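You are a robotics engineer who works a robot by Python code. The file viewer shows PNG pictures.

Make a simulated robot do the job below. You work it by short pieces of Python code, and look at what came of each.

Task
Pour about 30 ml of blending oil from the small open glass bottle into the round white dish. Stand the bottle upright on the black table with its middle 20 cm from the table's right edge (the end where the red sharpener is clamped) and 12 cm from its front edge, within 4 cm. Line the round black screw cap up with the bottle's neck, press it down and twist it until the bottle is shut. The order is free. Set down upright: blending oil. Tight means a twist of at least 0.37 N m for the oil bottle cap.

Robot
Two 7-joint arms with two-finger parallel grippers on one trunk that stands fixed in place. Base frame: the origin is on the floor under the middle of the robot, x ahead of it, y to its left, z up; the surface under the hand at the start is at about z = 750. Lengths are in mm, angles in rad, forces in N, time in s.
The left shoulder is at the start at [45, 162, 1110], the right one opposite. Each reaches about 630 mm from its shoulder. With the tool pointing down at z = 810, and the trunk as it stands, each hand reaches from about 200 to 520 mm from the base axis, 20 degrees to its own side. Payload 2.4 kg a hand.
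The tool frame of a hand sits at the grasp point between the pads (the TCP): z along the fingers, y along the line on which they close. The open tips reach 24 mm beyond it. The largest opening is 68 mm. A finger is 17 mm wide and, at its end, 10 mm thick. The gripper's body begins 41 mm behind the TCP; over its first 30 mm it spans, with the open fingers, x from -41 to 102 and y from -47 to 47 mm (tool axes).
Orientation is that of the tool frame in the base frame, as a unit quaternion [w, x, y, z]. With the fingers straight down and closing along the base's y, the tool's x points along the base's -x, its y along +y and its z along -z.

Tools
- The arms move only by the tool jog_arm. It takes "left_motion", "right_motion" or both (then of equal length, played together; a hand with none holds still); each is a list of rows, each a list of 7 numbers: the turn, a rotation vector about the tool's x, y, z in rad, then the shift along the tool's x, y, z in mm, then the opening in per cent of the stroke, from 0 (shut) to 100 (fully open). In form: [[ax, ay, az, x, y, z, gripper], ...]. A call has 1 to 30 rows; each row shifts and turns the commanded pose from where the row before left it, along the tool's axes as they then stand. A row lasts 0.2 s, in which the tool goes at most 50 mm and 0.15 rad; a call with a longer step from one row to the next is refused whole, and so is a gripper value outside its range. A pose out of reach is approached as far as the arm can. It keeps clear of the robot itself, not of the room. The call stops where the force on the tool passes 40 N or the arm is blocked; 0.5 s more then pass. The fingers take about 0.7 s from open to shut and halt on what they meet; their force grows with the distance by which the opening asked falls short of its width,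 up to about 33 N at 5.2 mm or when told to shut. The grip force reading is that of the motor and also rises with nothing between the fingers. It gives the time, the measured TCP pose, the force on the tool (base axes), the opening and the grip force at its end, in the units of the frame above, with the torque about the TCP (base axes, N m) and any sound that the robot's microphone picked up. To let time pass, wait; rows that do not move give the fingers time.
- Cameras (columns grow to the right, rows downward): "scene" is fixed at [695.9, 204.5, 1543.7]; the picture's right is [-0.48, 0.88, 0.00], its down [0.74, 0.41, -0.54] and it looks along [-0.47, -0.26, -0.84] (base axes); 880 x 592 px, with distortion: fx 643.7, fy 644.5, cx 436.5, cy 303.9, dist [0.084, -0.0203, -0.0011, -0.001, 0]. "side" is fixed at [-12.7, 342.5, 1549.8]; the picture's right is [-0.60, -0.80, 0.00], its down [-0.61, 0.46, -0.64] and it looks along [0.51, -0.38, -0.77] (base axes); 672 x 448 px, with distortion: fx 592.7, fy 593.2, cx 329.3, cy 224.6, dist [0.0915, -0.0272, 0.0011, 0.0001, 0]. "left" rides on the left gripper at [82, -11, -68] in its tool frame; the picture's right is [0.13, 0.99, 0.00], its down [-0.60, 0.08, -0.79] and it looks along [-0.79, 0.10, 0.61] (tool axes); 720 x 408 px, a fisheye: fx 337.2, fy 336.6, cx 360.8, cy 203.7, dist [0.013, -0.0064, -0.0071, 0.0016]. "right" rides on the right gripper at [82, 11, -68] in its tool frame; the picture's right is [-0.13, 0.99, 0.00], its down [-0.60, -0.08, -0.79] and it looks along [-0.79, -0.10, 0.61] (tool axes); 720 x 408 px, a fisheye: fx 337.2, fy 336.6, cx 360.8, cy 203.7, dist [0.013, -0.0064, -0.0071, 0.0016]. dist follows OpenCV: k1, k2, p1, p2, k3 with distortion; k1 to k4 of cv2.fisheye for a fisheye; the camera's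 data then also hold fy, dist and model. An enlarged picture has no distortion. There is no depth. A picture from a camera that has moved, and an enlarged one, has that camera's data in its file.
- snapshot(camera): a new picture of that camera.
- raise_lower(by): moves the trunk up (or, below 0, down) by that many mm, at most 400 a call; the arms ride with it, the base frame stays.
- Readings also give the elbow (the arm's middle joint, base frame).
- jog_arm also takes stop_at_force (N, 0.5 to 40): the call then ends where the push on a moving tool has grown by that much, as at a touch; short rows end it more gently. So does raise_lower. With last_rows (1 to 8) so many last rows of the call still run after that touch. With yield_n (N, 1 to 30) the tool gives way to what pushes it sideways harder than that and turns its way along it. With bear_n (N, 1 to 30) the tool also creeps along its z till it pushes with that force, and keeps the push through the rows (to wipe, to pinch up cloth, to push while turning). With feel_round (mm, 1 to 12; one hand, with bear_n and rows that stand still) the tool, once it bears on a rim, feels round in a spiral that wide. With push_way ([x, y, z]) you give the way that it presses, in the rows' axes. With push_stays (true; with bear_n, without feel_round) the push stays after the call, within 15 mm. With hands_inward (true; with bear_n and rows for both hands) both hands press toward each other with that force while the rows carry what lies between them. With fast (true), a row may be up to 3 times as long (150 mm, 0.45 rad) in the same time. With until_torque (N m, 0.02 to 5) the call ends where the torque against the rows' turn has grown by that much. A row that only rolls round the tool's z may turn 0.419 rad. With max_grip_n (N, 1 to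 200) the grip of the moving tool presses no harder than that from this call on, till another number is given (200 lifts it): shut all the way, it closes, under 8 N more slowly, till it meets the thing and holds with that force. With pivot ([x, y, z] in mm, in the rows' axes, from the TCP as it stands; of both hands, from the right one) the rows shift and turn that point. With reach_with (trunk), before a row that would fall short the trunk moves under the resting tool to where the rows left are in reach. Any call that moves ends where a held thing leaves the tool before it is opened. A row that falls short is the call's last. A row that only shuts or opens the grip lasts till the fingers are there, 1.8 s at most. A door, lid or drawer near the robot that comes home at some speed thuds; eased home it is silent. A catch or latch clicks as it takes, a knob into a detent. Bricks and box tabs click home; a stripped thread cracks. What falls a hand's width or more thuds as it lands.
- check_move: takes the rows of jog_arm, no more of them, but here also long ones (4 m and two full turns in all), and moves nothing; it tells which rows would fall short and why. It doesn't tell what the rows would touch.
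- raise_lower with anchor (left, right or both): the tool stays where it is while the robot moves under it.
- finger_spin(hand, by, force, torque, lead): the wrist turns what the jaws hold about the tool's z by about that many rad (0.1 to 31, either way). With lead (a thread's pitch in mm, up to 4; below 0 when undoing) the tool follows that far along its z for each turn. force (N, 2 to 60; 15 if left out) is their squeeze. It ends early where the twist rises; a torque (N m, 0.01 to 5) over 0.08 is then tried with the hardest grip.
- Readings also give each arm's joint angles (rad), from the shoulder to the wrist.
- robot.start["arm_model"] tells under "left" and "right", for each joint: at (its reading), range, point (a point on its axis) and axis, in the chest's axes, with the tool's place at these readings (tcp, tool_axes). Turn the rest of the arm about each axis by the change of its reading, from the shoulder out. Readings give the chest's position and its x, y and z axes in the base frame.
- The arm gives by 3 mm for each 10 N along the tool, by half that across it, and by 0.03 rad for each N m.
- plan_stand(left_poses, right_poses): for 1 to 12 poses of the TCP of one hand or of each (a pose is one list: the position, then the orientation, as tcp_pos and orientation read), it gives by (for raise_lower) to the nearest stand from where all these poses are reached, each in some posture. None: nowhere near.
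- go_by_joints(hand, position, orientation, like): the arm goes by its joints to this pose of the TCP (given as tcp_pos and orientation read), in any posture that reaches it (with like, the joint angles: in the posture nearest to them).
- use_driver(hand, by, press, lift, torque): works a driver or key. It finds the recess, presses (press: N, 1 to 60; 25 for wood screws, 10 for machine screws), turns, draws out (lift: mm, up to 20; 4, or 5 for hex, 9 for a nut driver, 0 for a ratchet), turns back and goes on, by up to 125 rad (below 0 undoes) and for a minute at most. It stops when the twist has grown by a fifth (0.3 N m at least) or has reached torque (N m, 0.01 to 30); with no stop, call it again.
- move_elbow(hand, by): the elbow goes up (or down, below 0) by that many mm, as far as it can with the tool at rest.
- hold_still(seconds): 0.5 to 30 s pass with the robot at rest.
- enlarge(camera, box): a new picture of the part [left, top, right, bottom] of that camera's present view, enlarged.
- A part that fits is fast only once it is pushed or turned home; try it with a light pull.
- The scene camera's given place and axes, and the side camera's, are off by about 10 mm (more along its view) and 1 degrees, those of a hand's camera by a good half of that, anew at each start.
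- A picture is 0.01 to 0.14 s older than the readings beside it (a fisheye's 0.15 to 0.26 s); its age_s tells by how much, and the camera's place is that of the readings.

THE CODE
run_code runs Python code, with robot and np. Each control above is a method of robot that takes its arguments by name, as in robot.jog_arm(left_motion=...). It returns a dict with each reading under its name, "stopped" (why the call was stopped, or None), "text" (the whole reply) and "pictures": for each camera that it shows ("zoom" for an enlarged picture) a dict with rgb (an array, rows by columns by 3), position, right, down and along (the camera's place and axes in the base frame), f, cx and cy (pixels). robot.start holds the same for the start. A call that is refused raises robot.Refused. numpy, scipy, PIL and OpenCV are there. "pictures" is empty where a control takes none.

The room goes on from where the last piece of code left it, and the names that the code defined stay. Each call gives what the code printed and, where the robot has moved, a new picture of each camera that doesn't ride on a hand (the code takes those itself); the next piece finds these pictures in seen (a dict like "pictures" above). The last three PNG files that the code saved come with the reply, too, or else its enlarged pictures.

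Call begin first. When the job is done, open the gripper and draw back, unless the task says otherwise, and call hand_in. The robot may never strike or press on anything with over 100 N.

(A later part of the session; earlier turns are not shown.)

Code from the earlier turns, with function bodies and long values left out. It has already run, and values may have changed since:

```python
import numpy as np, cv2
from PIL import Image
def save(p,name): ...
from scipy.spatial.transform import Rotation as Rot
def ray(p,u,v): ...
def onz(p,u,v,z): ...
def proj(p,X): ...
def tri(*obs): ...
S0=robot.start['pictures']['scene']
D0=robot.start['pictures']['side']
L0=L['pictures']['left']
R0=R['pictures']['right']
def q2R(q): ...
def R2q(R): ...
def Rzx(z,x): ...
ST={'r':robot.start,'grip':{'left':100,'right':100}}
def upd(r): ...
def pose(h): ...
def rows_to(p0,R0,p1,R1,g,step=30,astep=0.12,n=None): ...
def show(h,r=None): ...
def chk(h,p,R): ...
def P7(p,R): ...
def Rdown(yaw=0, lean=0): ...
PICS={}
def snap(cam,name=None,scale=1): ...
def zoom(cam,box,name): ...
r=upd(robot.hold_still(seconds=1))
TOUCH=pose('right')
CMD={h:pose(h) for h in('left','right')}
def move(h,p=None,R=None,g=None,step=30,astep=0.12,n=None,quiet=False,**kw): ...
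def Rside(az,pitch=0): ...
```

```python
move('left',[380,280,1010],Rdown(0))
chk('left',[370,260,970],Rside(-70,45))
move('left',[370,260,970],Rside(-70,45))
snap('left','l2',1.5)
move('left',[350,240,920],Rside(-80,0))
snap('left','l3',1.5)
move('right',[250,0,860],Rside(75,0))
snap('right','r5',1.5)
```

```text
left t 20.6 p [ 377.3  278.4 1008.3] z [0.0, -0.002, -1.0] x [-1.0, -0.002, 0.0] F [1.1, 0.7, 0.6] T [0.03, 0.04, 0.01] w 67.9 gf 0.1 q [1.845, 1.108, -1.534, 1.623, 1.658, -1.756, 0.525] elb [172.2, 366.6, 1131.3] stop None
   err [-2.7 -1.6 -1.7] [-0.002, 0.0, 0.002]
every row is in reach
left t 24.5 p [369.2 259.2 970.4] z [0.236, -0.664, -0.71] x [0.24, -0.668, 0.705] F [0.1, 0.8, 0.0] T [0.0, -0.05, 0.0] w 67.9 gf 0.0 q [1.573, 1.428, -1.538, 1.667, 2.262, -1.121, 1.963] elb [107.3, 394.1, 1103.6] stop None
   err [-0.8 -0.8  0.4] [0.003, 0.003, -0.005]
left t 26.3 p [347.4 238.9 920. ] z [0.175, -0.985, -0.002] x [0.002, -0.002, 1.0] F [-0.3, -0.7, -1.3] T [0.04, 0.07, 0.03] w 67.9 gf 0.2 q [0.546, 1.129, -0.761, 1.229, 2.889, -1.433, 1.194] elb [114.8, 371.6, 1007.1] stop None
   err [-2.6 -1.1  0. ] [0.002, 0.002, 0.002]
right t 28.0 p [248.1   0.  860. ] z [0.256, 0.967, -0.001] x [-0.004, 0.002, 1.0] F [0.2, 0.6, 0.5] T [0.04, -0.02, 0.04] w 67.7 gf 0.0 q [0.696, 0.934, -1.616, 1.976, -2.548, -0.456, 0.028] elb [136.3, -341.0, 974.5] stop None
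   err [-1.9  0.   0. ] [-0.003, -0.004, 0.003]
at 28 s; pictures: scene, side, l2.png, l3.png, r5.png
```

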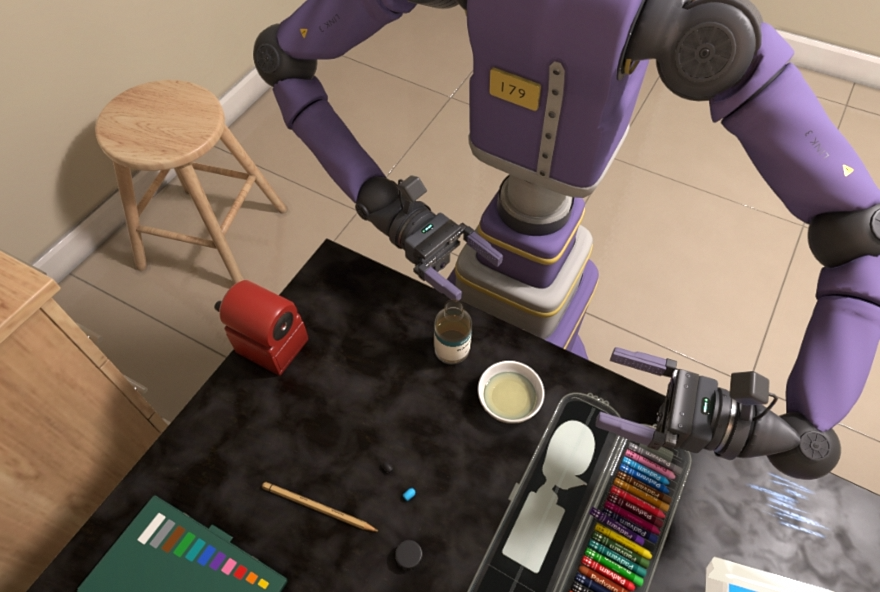

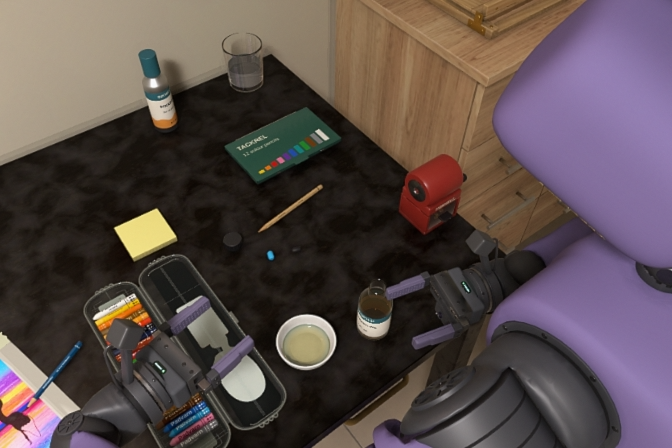

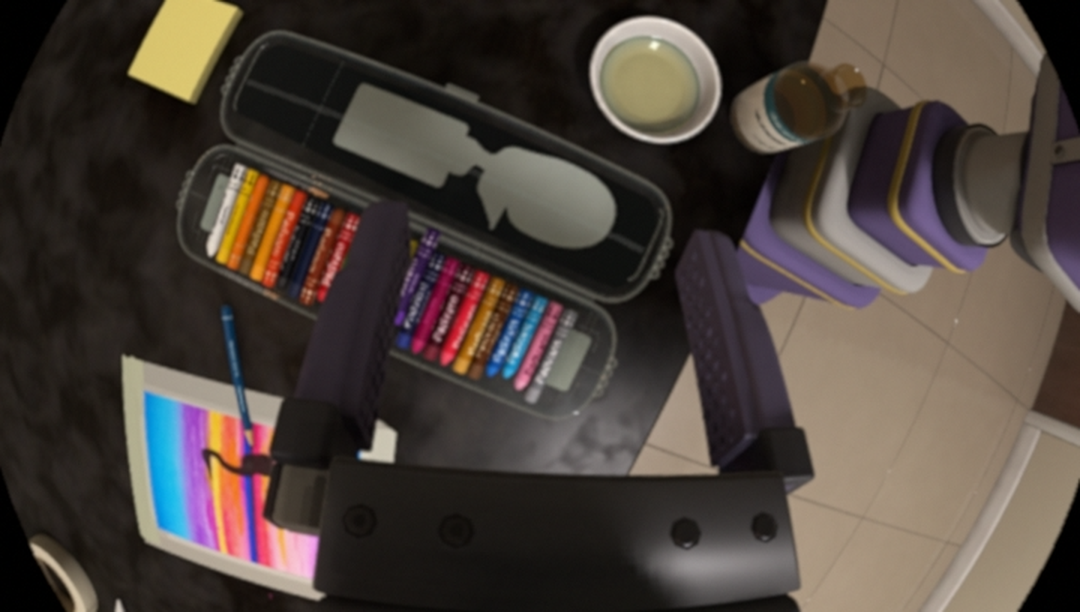

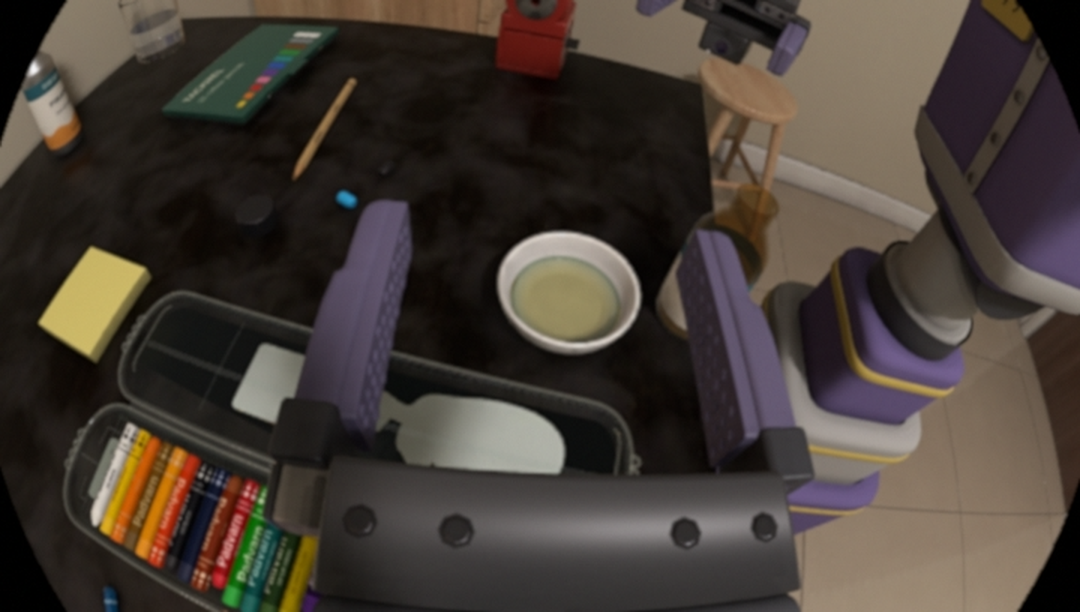

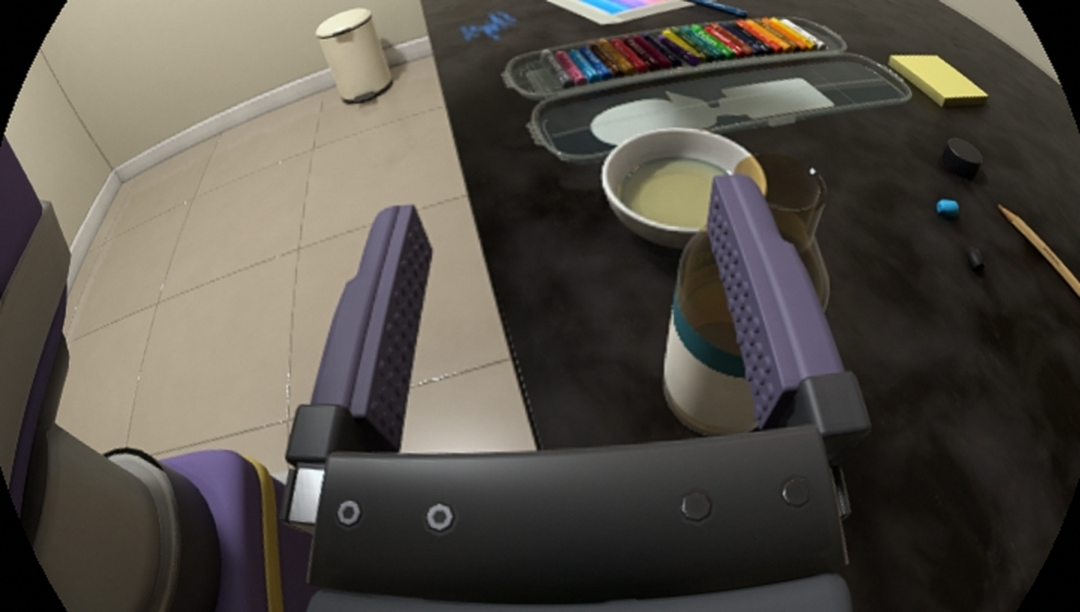

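```python
print(ST['r']['text'])
za=zoom('scene',[400,260,560,430],'za'); zb=zoom('side',[270,255,440,380],'zb')
snap('left','l4',1.5)
```

```text
clock: 28.0
left_tcp_pos: [347.9, 238.6, 920.0]
left_orientation: [0.454, 0.543, -0.453, 0.541]
left_force: [0.6, 0.5, 0.4]
left_ft_torque: [0.01, 0.02, -0.01]
left_grip_width: 67.9
left_grasp_force: 0.0
left_joint angles: [0.55, 1.115, -0.763, 1.21, 2.88, -1.442, 1.192]
left_elbow: [114.4, 368.7, 1014.6]
right_tcp_pos: [248.1, 0.0, 860.0]
right_orientation: [-0.43, 0.56, 0.433, 0.561]
right_force: [0.2, 0.6, 0.5]
right_ft_torque: [0.04, -0.02, 0.04]
right_grip_width: 67.7
right_grasp_force: 0.0
right_joint angles: [0.696, 0.934, -1.616, 1.976, -2.548, -0.456, 0.028]
right_elbow: [136.3, -341.0, 974.5]
right joints allow a turn about the tool's z of: [3.491, -3.316]
trunk travel left (down, up): [-326.0, 523.0]
chest position: [29.8, 0.5, 1113.1]
chest axes: [[0.9947, -0.0001, -0.1026], [0.0, 1.0, -0.001], [0.1026, 0.001, 0.9947]]
at 28 s; pictures: za.png, zb.png, l4.png
```

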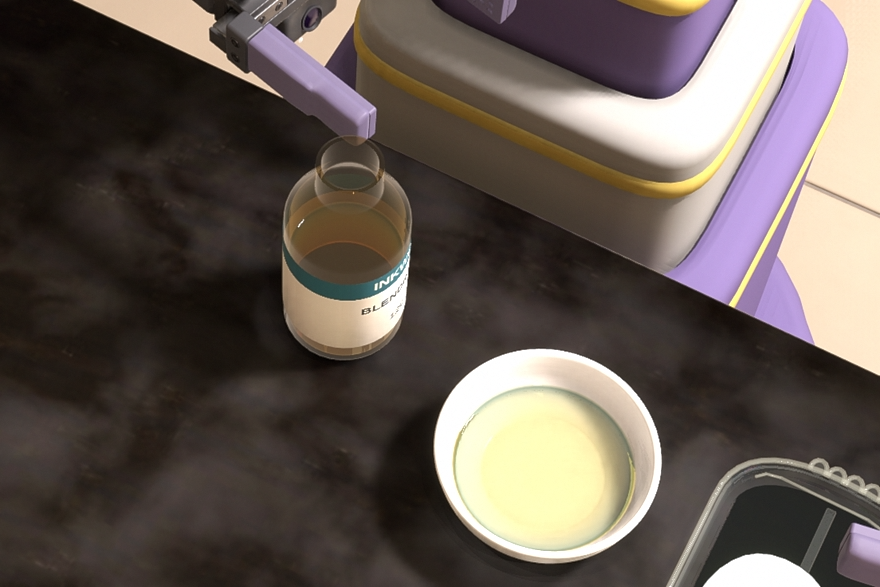

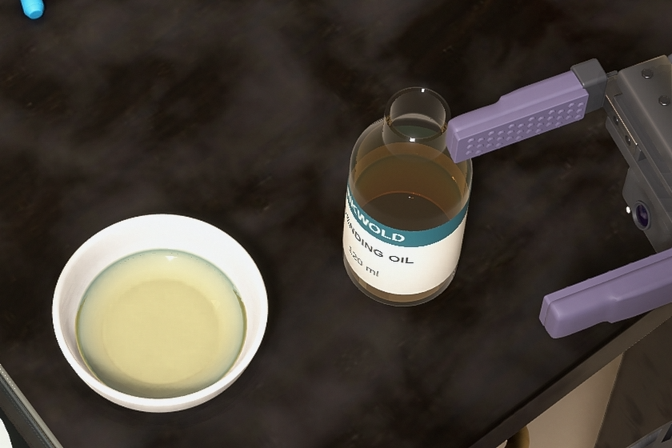

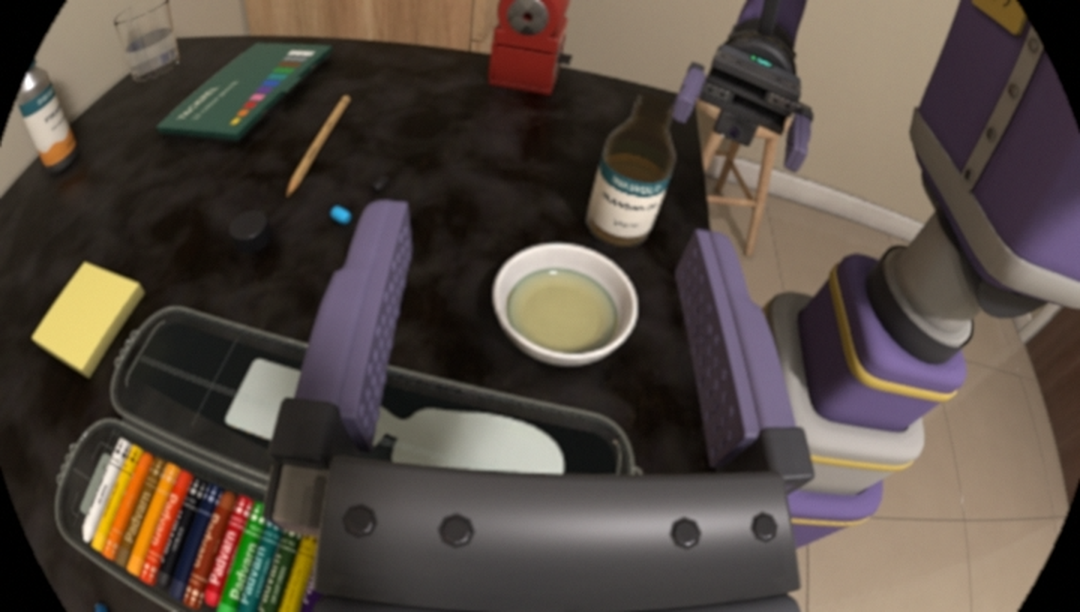

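```python
def still(t=0.5): return upd(robot.hold_still(seconds=t))
still(); snap('right','r5',1.5)
print('mouth',tri((za,350,163),(zb,418,113)))
print('mouth r5',tri((za,350,163),(zb,418,113),(PICS['r5'],783/1.5,182/1.5),(PICS['l4'],657/1.5,100/1.5)))
p,R=CMD['right']; move('right',p-50*R[:,2]); 
move('right',[272,-45,850],Rside(70)); still(); snap('right','r6',1.5)
snap('left','l4',1.5)
```

```text
mouth (array([313.82,  17.56, 872.65]), [1.5, 1.5])
mouth r5 (array([312.33,  13.9 , 862.26]), [4.3, 6.1, 5.3, 7.2])
right t 29.3 p [235.3 -49.3 860.6] z [0.261, 0.965, -0.002] x [-0.005, 0.004, 1.0] F [0.2, -0.3, 0.5] T [-0.01, -0.02, 0.02] w 67.7 gf 0.1 q [0.726, 1.108, -1.698, 2.005, -2.625, -0.607, 0.091] elb [116.5, -368.2, 1003.8] stop None
   err [-1.76 -1.    0.6 ] [-0.004, -0.005, -0.002]
right t 30.1 p [270.6 -45.9 848.4] z [0.346, 0.938, -0.001] x [-0.001, 0.001, 1.0] F [-0.8, -0.4, -0.7] T [0.04, 0.02, 0.04] w 67.7 gf 0.0 q [0.71, 1.03, -1.63, 1.895, -2.536, -0.6, 0.072] elb [122.5, -351.5, 991.2] stop None
   err [-1.4 -0.9 -1.6] [-0.001, -0.001, -0.004]
at 31 s; pictures: scene, side, r5.png, r6.png, l4.png
```

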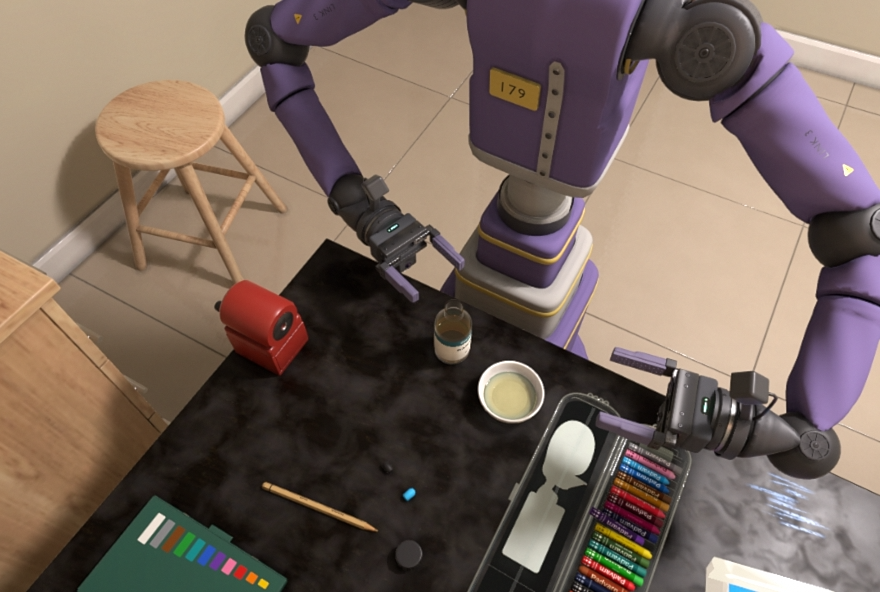

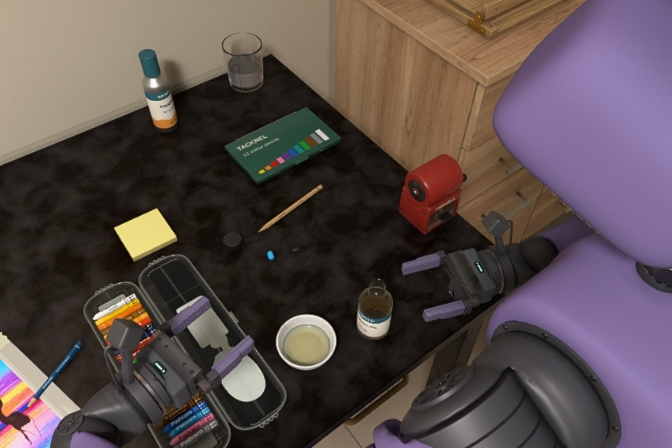

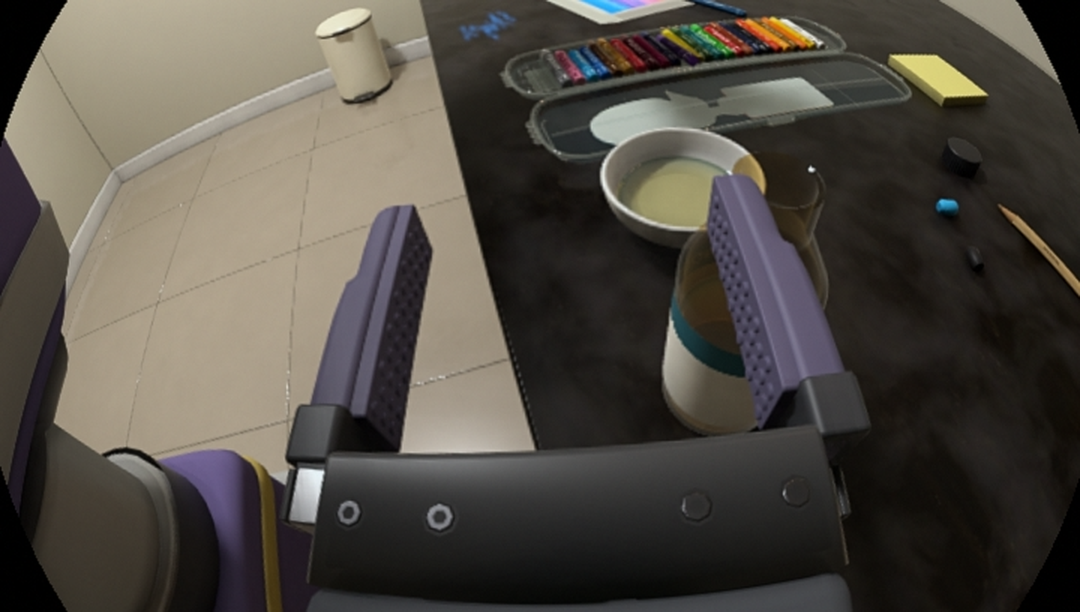

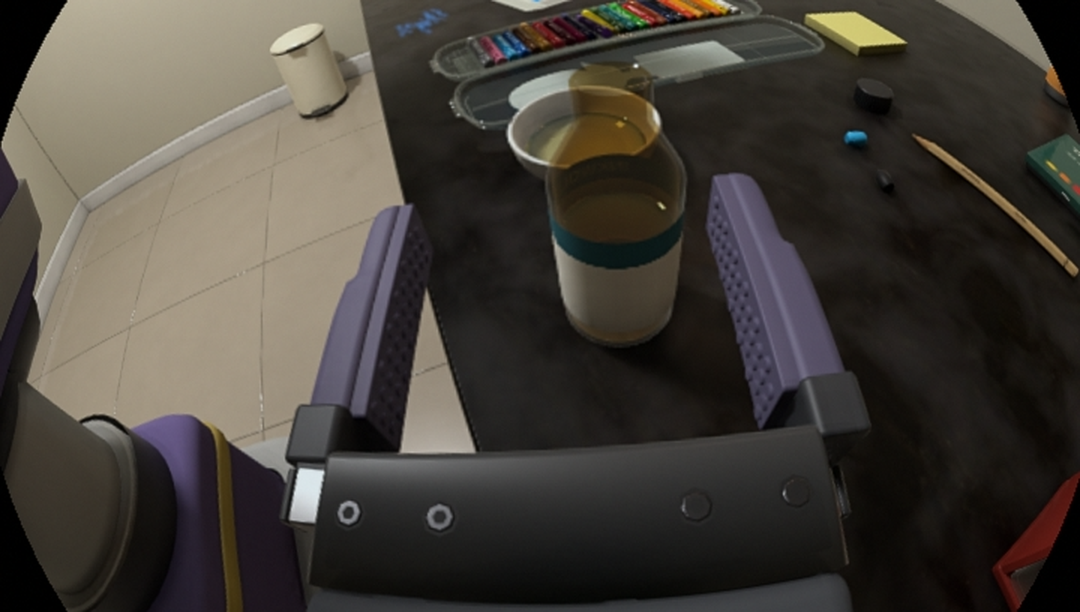

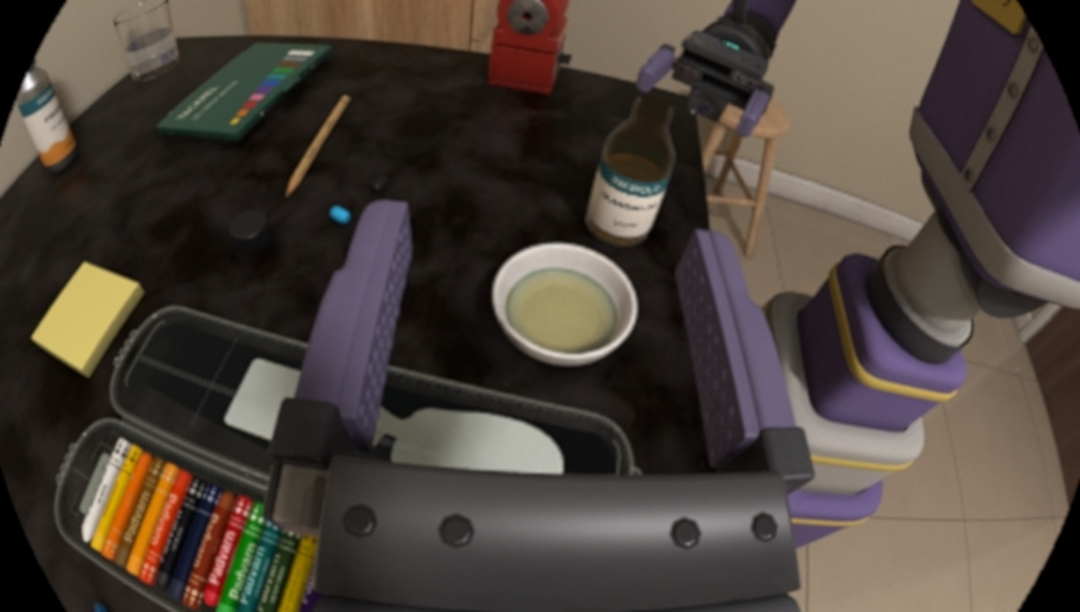

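```python
zoom('scene',[240,430,480,590],'cs1'); zoom('side',[100,170,340,330],'cd1'); zoom('side',[340,200,550,340],'cd2')
```

```text
at 31 s; pictures: cs1.png, cd1.png, cd2.png
```

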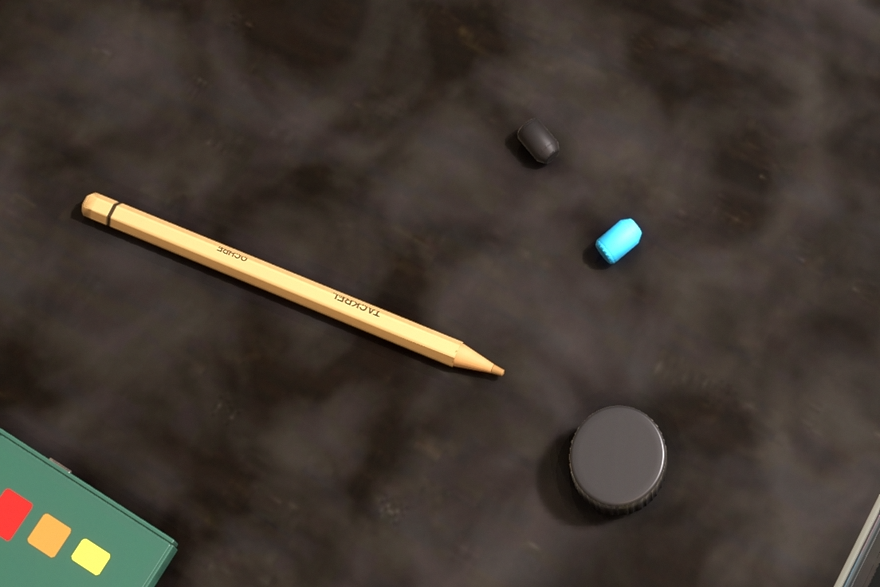

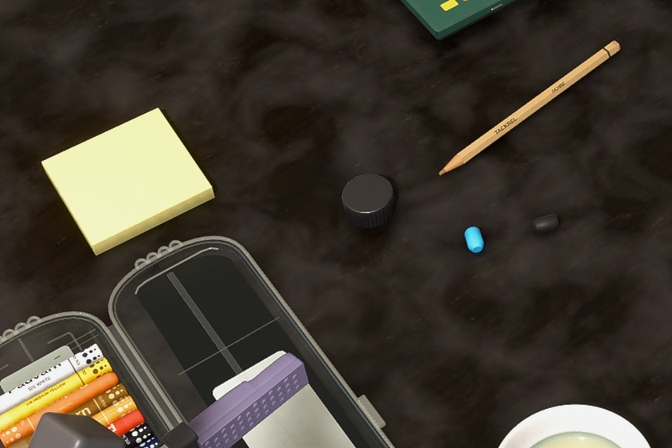

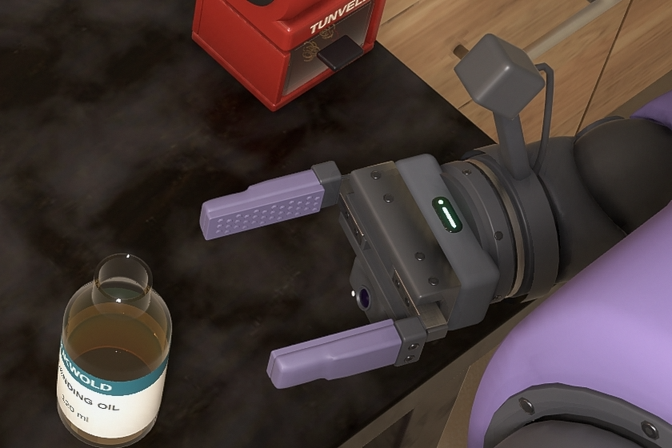

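```python
zoom('scene',[300,210,490,337],'cs2'); zoom('scene',[470,320,690,467],'cs3'); zoom('side',[170,280,350,400],'cd3')
PR=pose('right');PL=pose('left');print(PR,PL)
```

```text
(array([269.7, -47. , 850.2]), array([[ 0.  ,  0.94,  0.34],
       [ 0.  , -0.34,  0.94],
       [ 1.  ,  0.  ,  0.  ]])) (array([347.6, 238.6, 920.1]), array([[ 0.  , -0.99,  0.17],
       [-0.  , -0.17, -0.99],
       [ 1.  ,  0.  , -0.  ]]))
at 31 s; pictures: cs2.png, cs3.png, cd3.png
```

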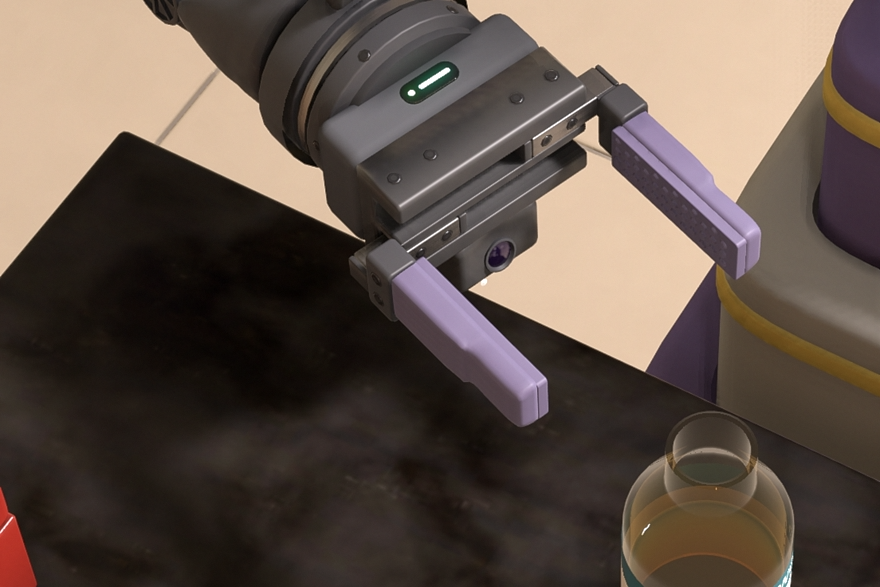

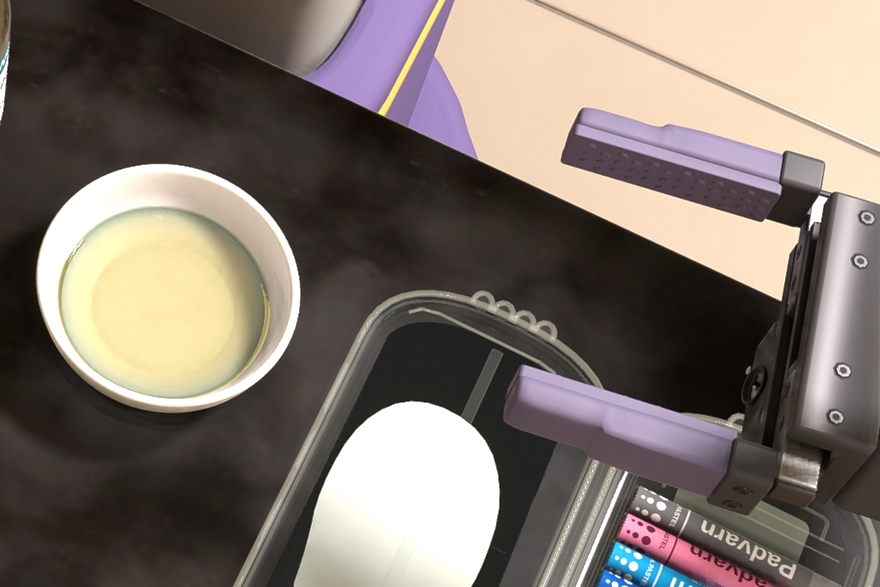

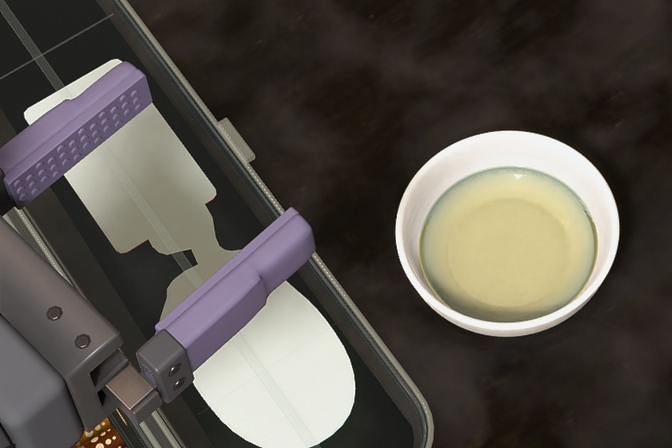

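```python
from scipy.optimize import least_squares
PICS['L0']=L0;PICS['R0']=R0;PICS['S0']=S0;PICS['D0']=D0
L0['tcp']=(np.array(robot.start['left_tcp_pos']),q2R(robot.start['left_orientation']));R0['tcp']=(np.array(robot.start['right_tcp_pos']),q2R(robot.start['right_orientation']))
def camof(p):
    if 'cam' in p: return p['cam']
    if p.get('model')=='fisheye':
        t,R=p['tcp']; return 'right' if (R.T@(p['position']-t))[1]>0 else 'left'
    return 'scene' if p['position'][0]>500 else 'side'
CAL={c:np.zeros(6) for c in('scene','side','left','right')}
def corr(p,cal=None,d=None):
    cal=CAL[camof(p)] if cal is None else cal
    if d is not None: cal=cal+d
    q=dict(p);B=np.stack([p['right'],p['down'],p['along']],1)
    U,_,Vt=np.linalg.svd(B);B=U@Vt
    q['position']=p['position']+B@cal[:3];B2=B@Rot.from_rotvec(cal[3:]).as_matrix()
    q['right'],q['down'],q['along']=B2.T
    return q
s=1/1.5
def h(u,v): return ((u+.5)*s-.5,(v+.5)*s-.5)
W={'blue':dict(cs1=(618.5,241),cd1=(474,239.5),r1=(507,125),r2=(541,218),r5=h(947,207),r6=h(855.5,138),l4=h(340,214),L0=(248,70),R0=(506,32)),
'ptip':dict(cs1=(504,373),cd1=(440,174),r1=(490,163),r2=(513,253),r5=h(999,206),r6=h(913,135),l4=h(288,194),L0=(245,101),R0=(495,68)),
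'pend':dict(cs1=(85,202),cd1=(618,45),r6=h(1076,273),l4=h(347,97),L0=(161,109),R0=(388,85)),
'black':dict(cs1=(538,141),cd1=(546,222),r1=(472,117),r2=(499,211),r5=h(975,259),r6=h(885,180),l4=h(379,184)),
'cap':dict(cs1=(618,456),cd1=(367.5,192.5),r5=h(963,150),r6=h(874.5,89),l4=h(248,225)),
'A':dict(cd1=(159,109),r6=h(906,40),r5=h(986,94),l4=h(86,264)),
'B':dict(cd1=(213,189),r6=h(857,46),r5=h(942,98),l4=h(142,286)),
'C':dict(cd1=(95,249),r6=h(806,14),r5=h(890,56),l4=h(86,372)),
'D':dict(cd1=(42,162),r6=h(853,12),r5=h(937,55),l4=h(33,338)),
'corner':dict(cs2=(122,130),D0=(531,274)),
'mouth':dict(za=(350,163),zb=(418,113),cs2=(712,448),cd2=(125,275),r6=h(611,78),r5=h(782,181)),
}
ZP={'blue':754,'ptip':753.7,'pend':753.7,'black':754,'corner':750}
TO=[('r6','right',[h(348,512),h(439,517),h(695,506),h(795,491),h(413,206),h(714,177)]),
('l4','left',[h(359,521),h(455,531),h(685,533),h(764,527),h(408,203),h(696,231)]),
('cs2','right',[(552,75),(516,98),(430,155),(394,179),(745,240),(547,379)]),
('cd2','right',[(433,281),(420,256),(388,198),(375,176),(271,351),(210,213)]),
('cs3','left',[(835,416),(843,370),(860,261),(867,217),(522,366),(577,124)]),
('cd3','left',[None,None,(54,313),(82,341),(145,75),(291,208)])]
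cams=['scene','side','left','right'];hp=['r1','r2','r5','r6','l4','L0','R0'];wn=list(W)
X0=np.array([tri(*[(PICS[k],*uv) for k,uv in W[n].items()])[0] for n in wn])
def unpack(x):
    cal={c:x[6*i:6*i+6] for i,c in enumerate(cams)};o=24
    d={k:x[o+6*i:o+6*i+6] for i,k in enumerate(hp)};o+=6*len(hp)
    dh={'right':x[o:o+3],'left':x[o+3:o+6]};o+=6
    t=x[o:o+6];o+=6
    return cal,d,dh,t,x[o:].reshape(-1,3)
def res(x,verbose=False):
    cal,d,dh,t,X=unpack(x);r=[]
    Q={k:corr(PICS[k],cal[camof(PICS[k])],d.get(k)) for k in set(sum([list(v) for v in W.values()],[]))|{a[0] for a in TO}}
    sg=lambda k: 0.8 if (k in hp or k=='D0') else 1.8
    for n,Xi in zip(wn,X):
        for k,uv in W[n].items():
            e=proj(Q[k],Xi)[0]-uv; r+=list(e/sg(k))
            if verbose and np.abs(e/sg(k)).max()>1.5: print(n,k,e)
        if n in ZP: r.append((Xi[2]-ZP[n])/1.0)
    T=np.array([[t[0],-t[3],t[1]],[t[0],-t[2],t[1]],[t[0],t[2],t[1]],[t[0],t[3],t[1]],[t[4],-34,t[5]],[t[4],34,t[5]]])
    for k,hand,uvs in TO:
        p,R=(PR if hand=='right' else PL)
        q=Q[k]
        if k in hp: q=corr(PICS[k],cal[hand]); p,R=PICS[k]['tcp']
        else: p=p+dh[hand]
        for Ti,uv in zip(T,uvs):
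            if uv is None: continue
            e=proj(q,p+R@Ti)[0]-uv; r+=list(e/sg(k))
            if verbose and np.abs(e/sg(k)).max()>1.5: print('tool',k,Ti,e)
    for c in cams: r+=list(cal[c][:3]/(10 if c in('scene','side') else 4))+list(cal[c][3:]/(0.015 if c in('scene','side') else 0.009))
    for k in hp: r+=list(d[k][:3]/1.2)+list(d[k][3:]/0.003)
    r+=list(dh['right']/1.2)+list(dh['left']/1.2)+[(t[4]-7.5)/1,(t[5]-23.5)/0.7]
    return np.array(r)
x0=np.concatenate([np.zeros(24+6*len(hp)+6),[25,-50,16,30,8,24],X0.ravel()])
sol=least_squares(res,x0,loss='soft_l1',x_scale='jac')
cal,d,dh,t,X=unpack(sol.x);res(sol.x,True)
for c in cams: print(c,cal[c][:3],np.degrees(cal[c][3:]))
print(dh,t,{k:v[:3] for k,v in d.items()})
for n,Xi in zip(wn,X): print(n,Xi)
CAL.update(cal);DP=d;WX=dict(zip(wn,X))
def C(k): return corr(PICS[k],None,DP.get(k))
for u,v in [(450,297),(600,368),(879,494),(170,428),(40,578)]: print(onz(C('S0'),u,v,750))
```

```text
black r1 [-0.27 -1.2 ]
tool r6 [ 7.72 34.   24.12] [-1.56  0.06]
tool cs2 [  7.72 -34.    24.12] [-9.28  4.1 ]
tool cd2 [ 7.72 34.   24.12] [0.86 6.46]
tool cs3 [  7.72 -34.    24.12] [ 1.39 -2.94]
tool cs3 [ 7.72 34.   24.12] [-0.4  10.34]
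scene [ 5.73 -1.16 16.88] [-0.31 -0.52 -0.26]
side [-2.16  3.78 23.49] [-0.54  0.41  0.18]
left [ 1.21 -6.35 -1.33] [-0.21 -0.75  0.18]
right [-5.97 -0.17  5.73] [ 0.2  -0.11  0.04]
{'right': array([ 1.54,  1.55, -0.47]), 'left': array([-0.54, -0.76, -0.42])} [ 18.74 -48.45  15.53  28.3    7.72  24.12] {'r1': array([ 0.21, -0.91, -0.35]), 'r2': array([ 0.6 ,  0.36, -0.09]), 'r5': array([ 0.35, -0.01, -0.54]), 'r6': array([ 0.48, -0.1 , -0.17]), 'l4': array([0.19, 0.08, 0.19]), 'L0': array([-0.3 , -0.42, -0.33]), 'R0': array([-0.13, -0.05,  0.05])}
blue [509.78  64.73 754.22]
ptip [563.56  53.7  754.01]
pend [584.05 -94.56 753.79]
black [494.85  24.67 754.27]
cap [568.56  99.82 763.89]
A [703.1  166.56 761.45]
B [628.34 169.29 759.68]
C [631.83 243.12 759.53]
D [708.   240.53 760.69]
corner [ 235.32 -245.13  749.81]
mouth [310.58  15.23 859.16]
[237.38 -28.53 750.  ]
[238.97 201.29 750.  ]
[234.46 540.6  750.  ]
[ 582.13 -242.79  750.  ]
[ 779.83 -245.84  750.  ]
at 31 s; pictures: none, as the robot has not moved
```

```python
BS=[461,352,561,432];BD=[262,310,352,372]
zoom('scene',BS,'ds0'); zoom('side',BD,'dd0'); print(PICS['ds0']['rgb'].shape,PICS['dd0']['rgb'].shape,PICS['ds0']['f'],PICS['dd0']['f'])
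```

```text
(587, 880, 3) (448, 672, 3) 4736.6 4331.8
at 31 s; pictures: ds0.png, dd0.png
```

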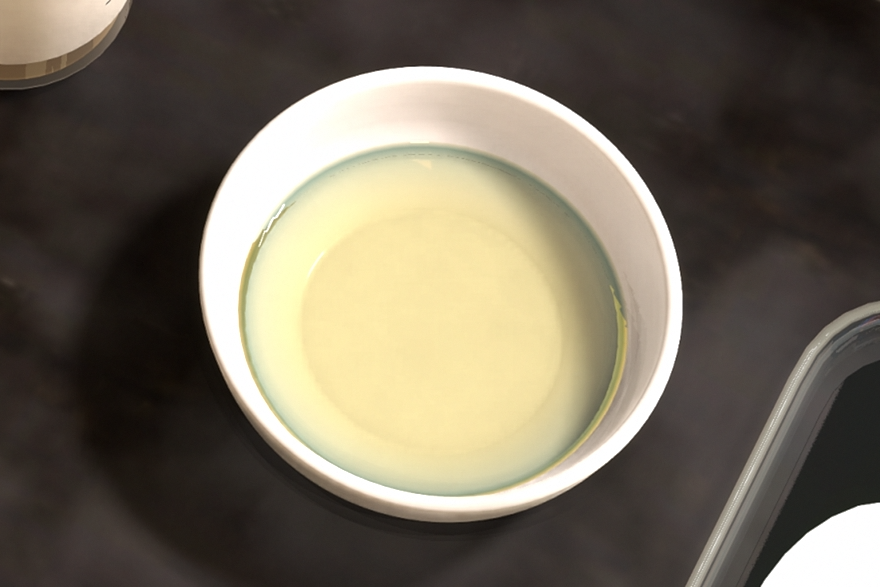

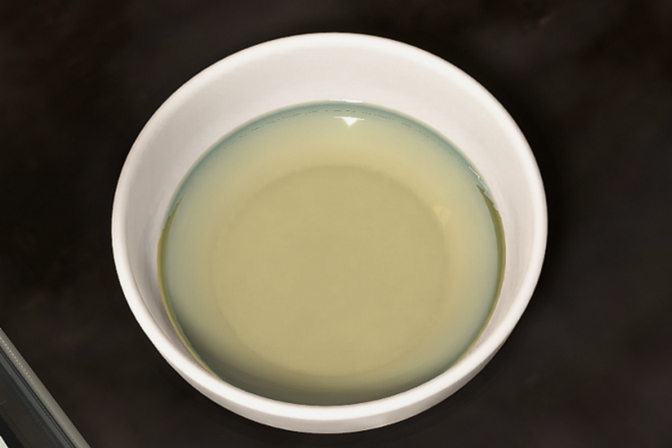

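```python
def circ_res(q,pts,c,z,r): return [np.linalg.norm(onz(q,u,v,z)[:2]-c)-r for u,v in pts]
rim={'ds0':[(425,66),(199,272),(682,300),(300,102),(560,104),(240,157),(645,185),(655,400)],'dd0':[(335,33),(111,228),(548,222),(200,76),(470,77),(145,132),(520,135)]}
liq={'ds0':[(425,144),(238,310),(628,330),(320,174),(540,183),(590,235),(265,230),(262,390),(605,410)],'dd0':[(340,102),(157,262),(506,245),(230,135),(440,137),(185,180),(484,182),(175,330),(490,310)]}
flo={'ds0':[(430,207),(301,310),(563,330),(430,450),(345,238),(520,240),(340,415)],'dd0':[(330,166),(211,268),(449,268),(330,378),(250,192),(410,190)]}
def f(x):
    c=x[:2];r=[]
    for i,D in enumerate((rim,liq,flo)):
        for k,pts in D.items(): r+=circ_res(C(k),pts,c+(x[8:10] if k=='dd0' else 0),x[2+2*i],x[3+2*i])
    return r+list(x[8:10]/3)
so=least_squares(f,[345,115,780,41,765,33,753,22,0,0]);print(so.x,np.std(so.fun));DISH=so.x
zoom('scene',[400,292,508,368],'bs0'); zoom('side',[330,274,426,342],'bd0')
```

```text
[340.01 115.4  778.35  41.73 764.29  33.74 759.41  23.26  -0.05   0.24] 0.3823066131430302
at 31 s; pictures: bs0.png, bd0.png
```

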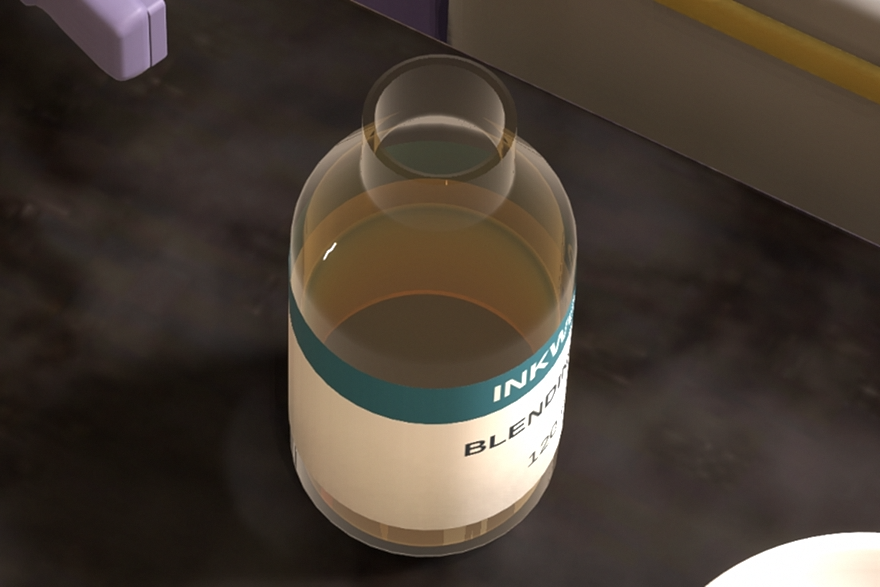

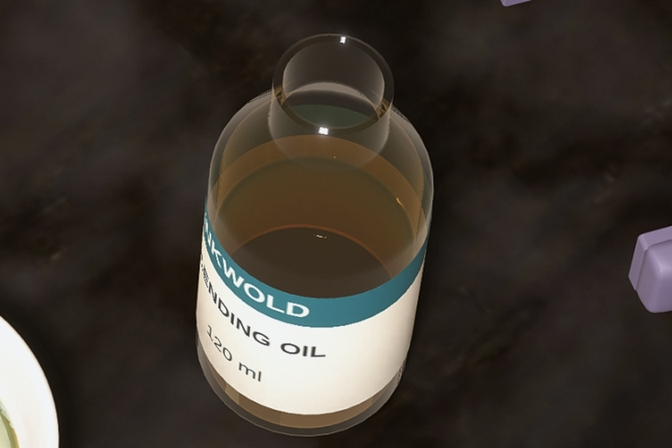

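```python
mo={'bs0':[(440,54),(362,120),(519,115),(440,181),(385,73),(497,72),(385,163),(497,160)],'bd0':[(335,33),(272,84),(394,84),(330,134),(292,47),(378,48),(290,119),(376,119)]}
mi={'bs0':[(440,63),(374,118),(507,118),(440,172)],'bd0':[(335,41),(282,84),(384,84),(332,127)]}
nk={'bs0':[(440,115),(361,165),(515,170),(437,230)],'bd0':[(330,89),(268,130),(388,132),(327,178)]}
lt={'bs0':[(440,388),(345,359),(310,325),(520,369),(560,330),(440,178),(370,192),(500,190)],'bd0':[(320,299),(240,268),(390,282),(415,255),(322,136),(260,150),(385,155)]}
lb={'bs0':[(425,530),(350,510),(500,512),(310,472),(540,475)],'bd0':[(305,414),(240,392),(370,396)]}
ba={'bs0':[(425,556),(350,535),(500,537),(310,498),(540,500)],'bd0':[(305,436),(240,414),(370,417)]}
lq={'bs0':[(440,202),(370,216),(510,222),(320,255),(550,268)],'bd0':[(322,157),(260,172),(380,176)]}
fl={'bs0':[(428,293),(370,305),(490,308),(330,335),(530,345)],'bd0':[(312,227),(265,238),(360,239)]}
DD=(mo,mi,nk,lt,lb,ba,lq,fl)
def f(x):
    c=x[:2];r=[]
    zr=[(x[4],x[5]),(x[4],x[6]),(x[7],x[5]),(x[8],x[9]),(x[10],x[9]),(750.5,x[11]),(x[12],x[13]),(x[14],x[13])]
    for D,(z,rr) in zip(DD,zr):
        for k,pts in D.items(): r+=circ_res(C(k),pts,c+(x[2:4] if k=='bd0' else 0),z,rr)
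    return r+list(x[2:4]/3)+[(x[9]-x[13]-2)/0.5]
so=least_squares(f,[310,15,0,0,859,13,11,840,810,24,760,23,805,22,754]);print(dict(zip('cx cy dx dy zm rmo rmi zneck zlabtop R zlabbot rbase zliq Ri zfloor'.split(),so.x.round(1))),np.std(so.fun));BOT=so.x
def draw(name,circs,out,scale=1):
    q=C(name);im=cv2.resize(q['rgb'],None,fx=scale,fy=scale,interpolation=cv2.INTER_CUBIC).copy()
    for c,ax,rr in circs:
        ax=np.array(ax,float);e1=np.cross(ax,[0.3,0.5,0.1]);e1/=np.linalg.norm(e1);e2=np.cross(ax,e1)
        t=np.linspace(0,2*np.pi,48,endpoint=False)[:,None]
        for u,v in proj(q,np.array(c)+rr*(np.cos(t)*e1+np.sin(t)*e2)): cv2.circle(im,(int(round((u+.5)*scale-.5)),int(round((v+.5)*scale-.5))),1,(255,0,0),-1)
    Image.fromarray(im).save(out)
x=BOT;cs=[([x[0],x[1],z],[0,0,1],rr) for z,rr in [(x[4],x[5]),(x[7],x[5]),(x[8],x[9]),(750.5,x[11]),(x[12],x[13]),(828,x[9])]]+[([340,115.4,778.4],[0,0,1],41.7),([340,115.4,764.3],[0,0,1],33.7)]
draw('r6',cs,'o1.png',2);draw('l4',cs,'o2.png',2);draw('bs0',cs,'o3.png')
```

```text
{'cx': np.float64(310.0), 'cy': np.float64(15.0), 'dx': np.float64(1.3), 'dy': np.float64(-0.5), 'zm': np.float64(857.6), 'rmo': np.float64(12.1), 'rmi': np.float64(10.4), 'zneck': np.float64(839.8), 'zlabtop': np.float64(805.3), 'R': np.float64(21.5), 'zlabbot': np.float64(756.4), 'rbase': np.float64(23.2), 'zliq': np.float64(799.3), 'Ri': np.float64(19.9), 'zfloor': np.float64(768.6)} 0.6910006865246822
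at 31 s; pictures: o1.png, o2.png, o3.png
```

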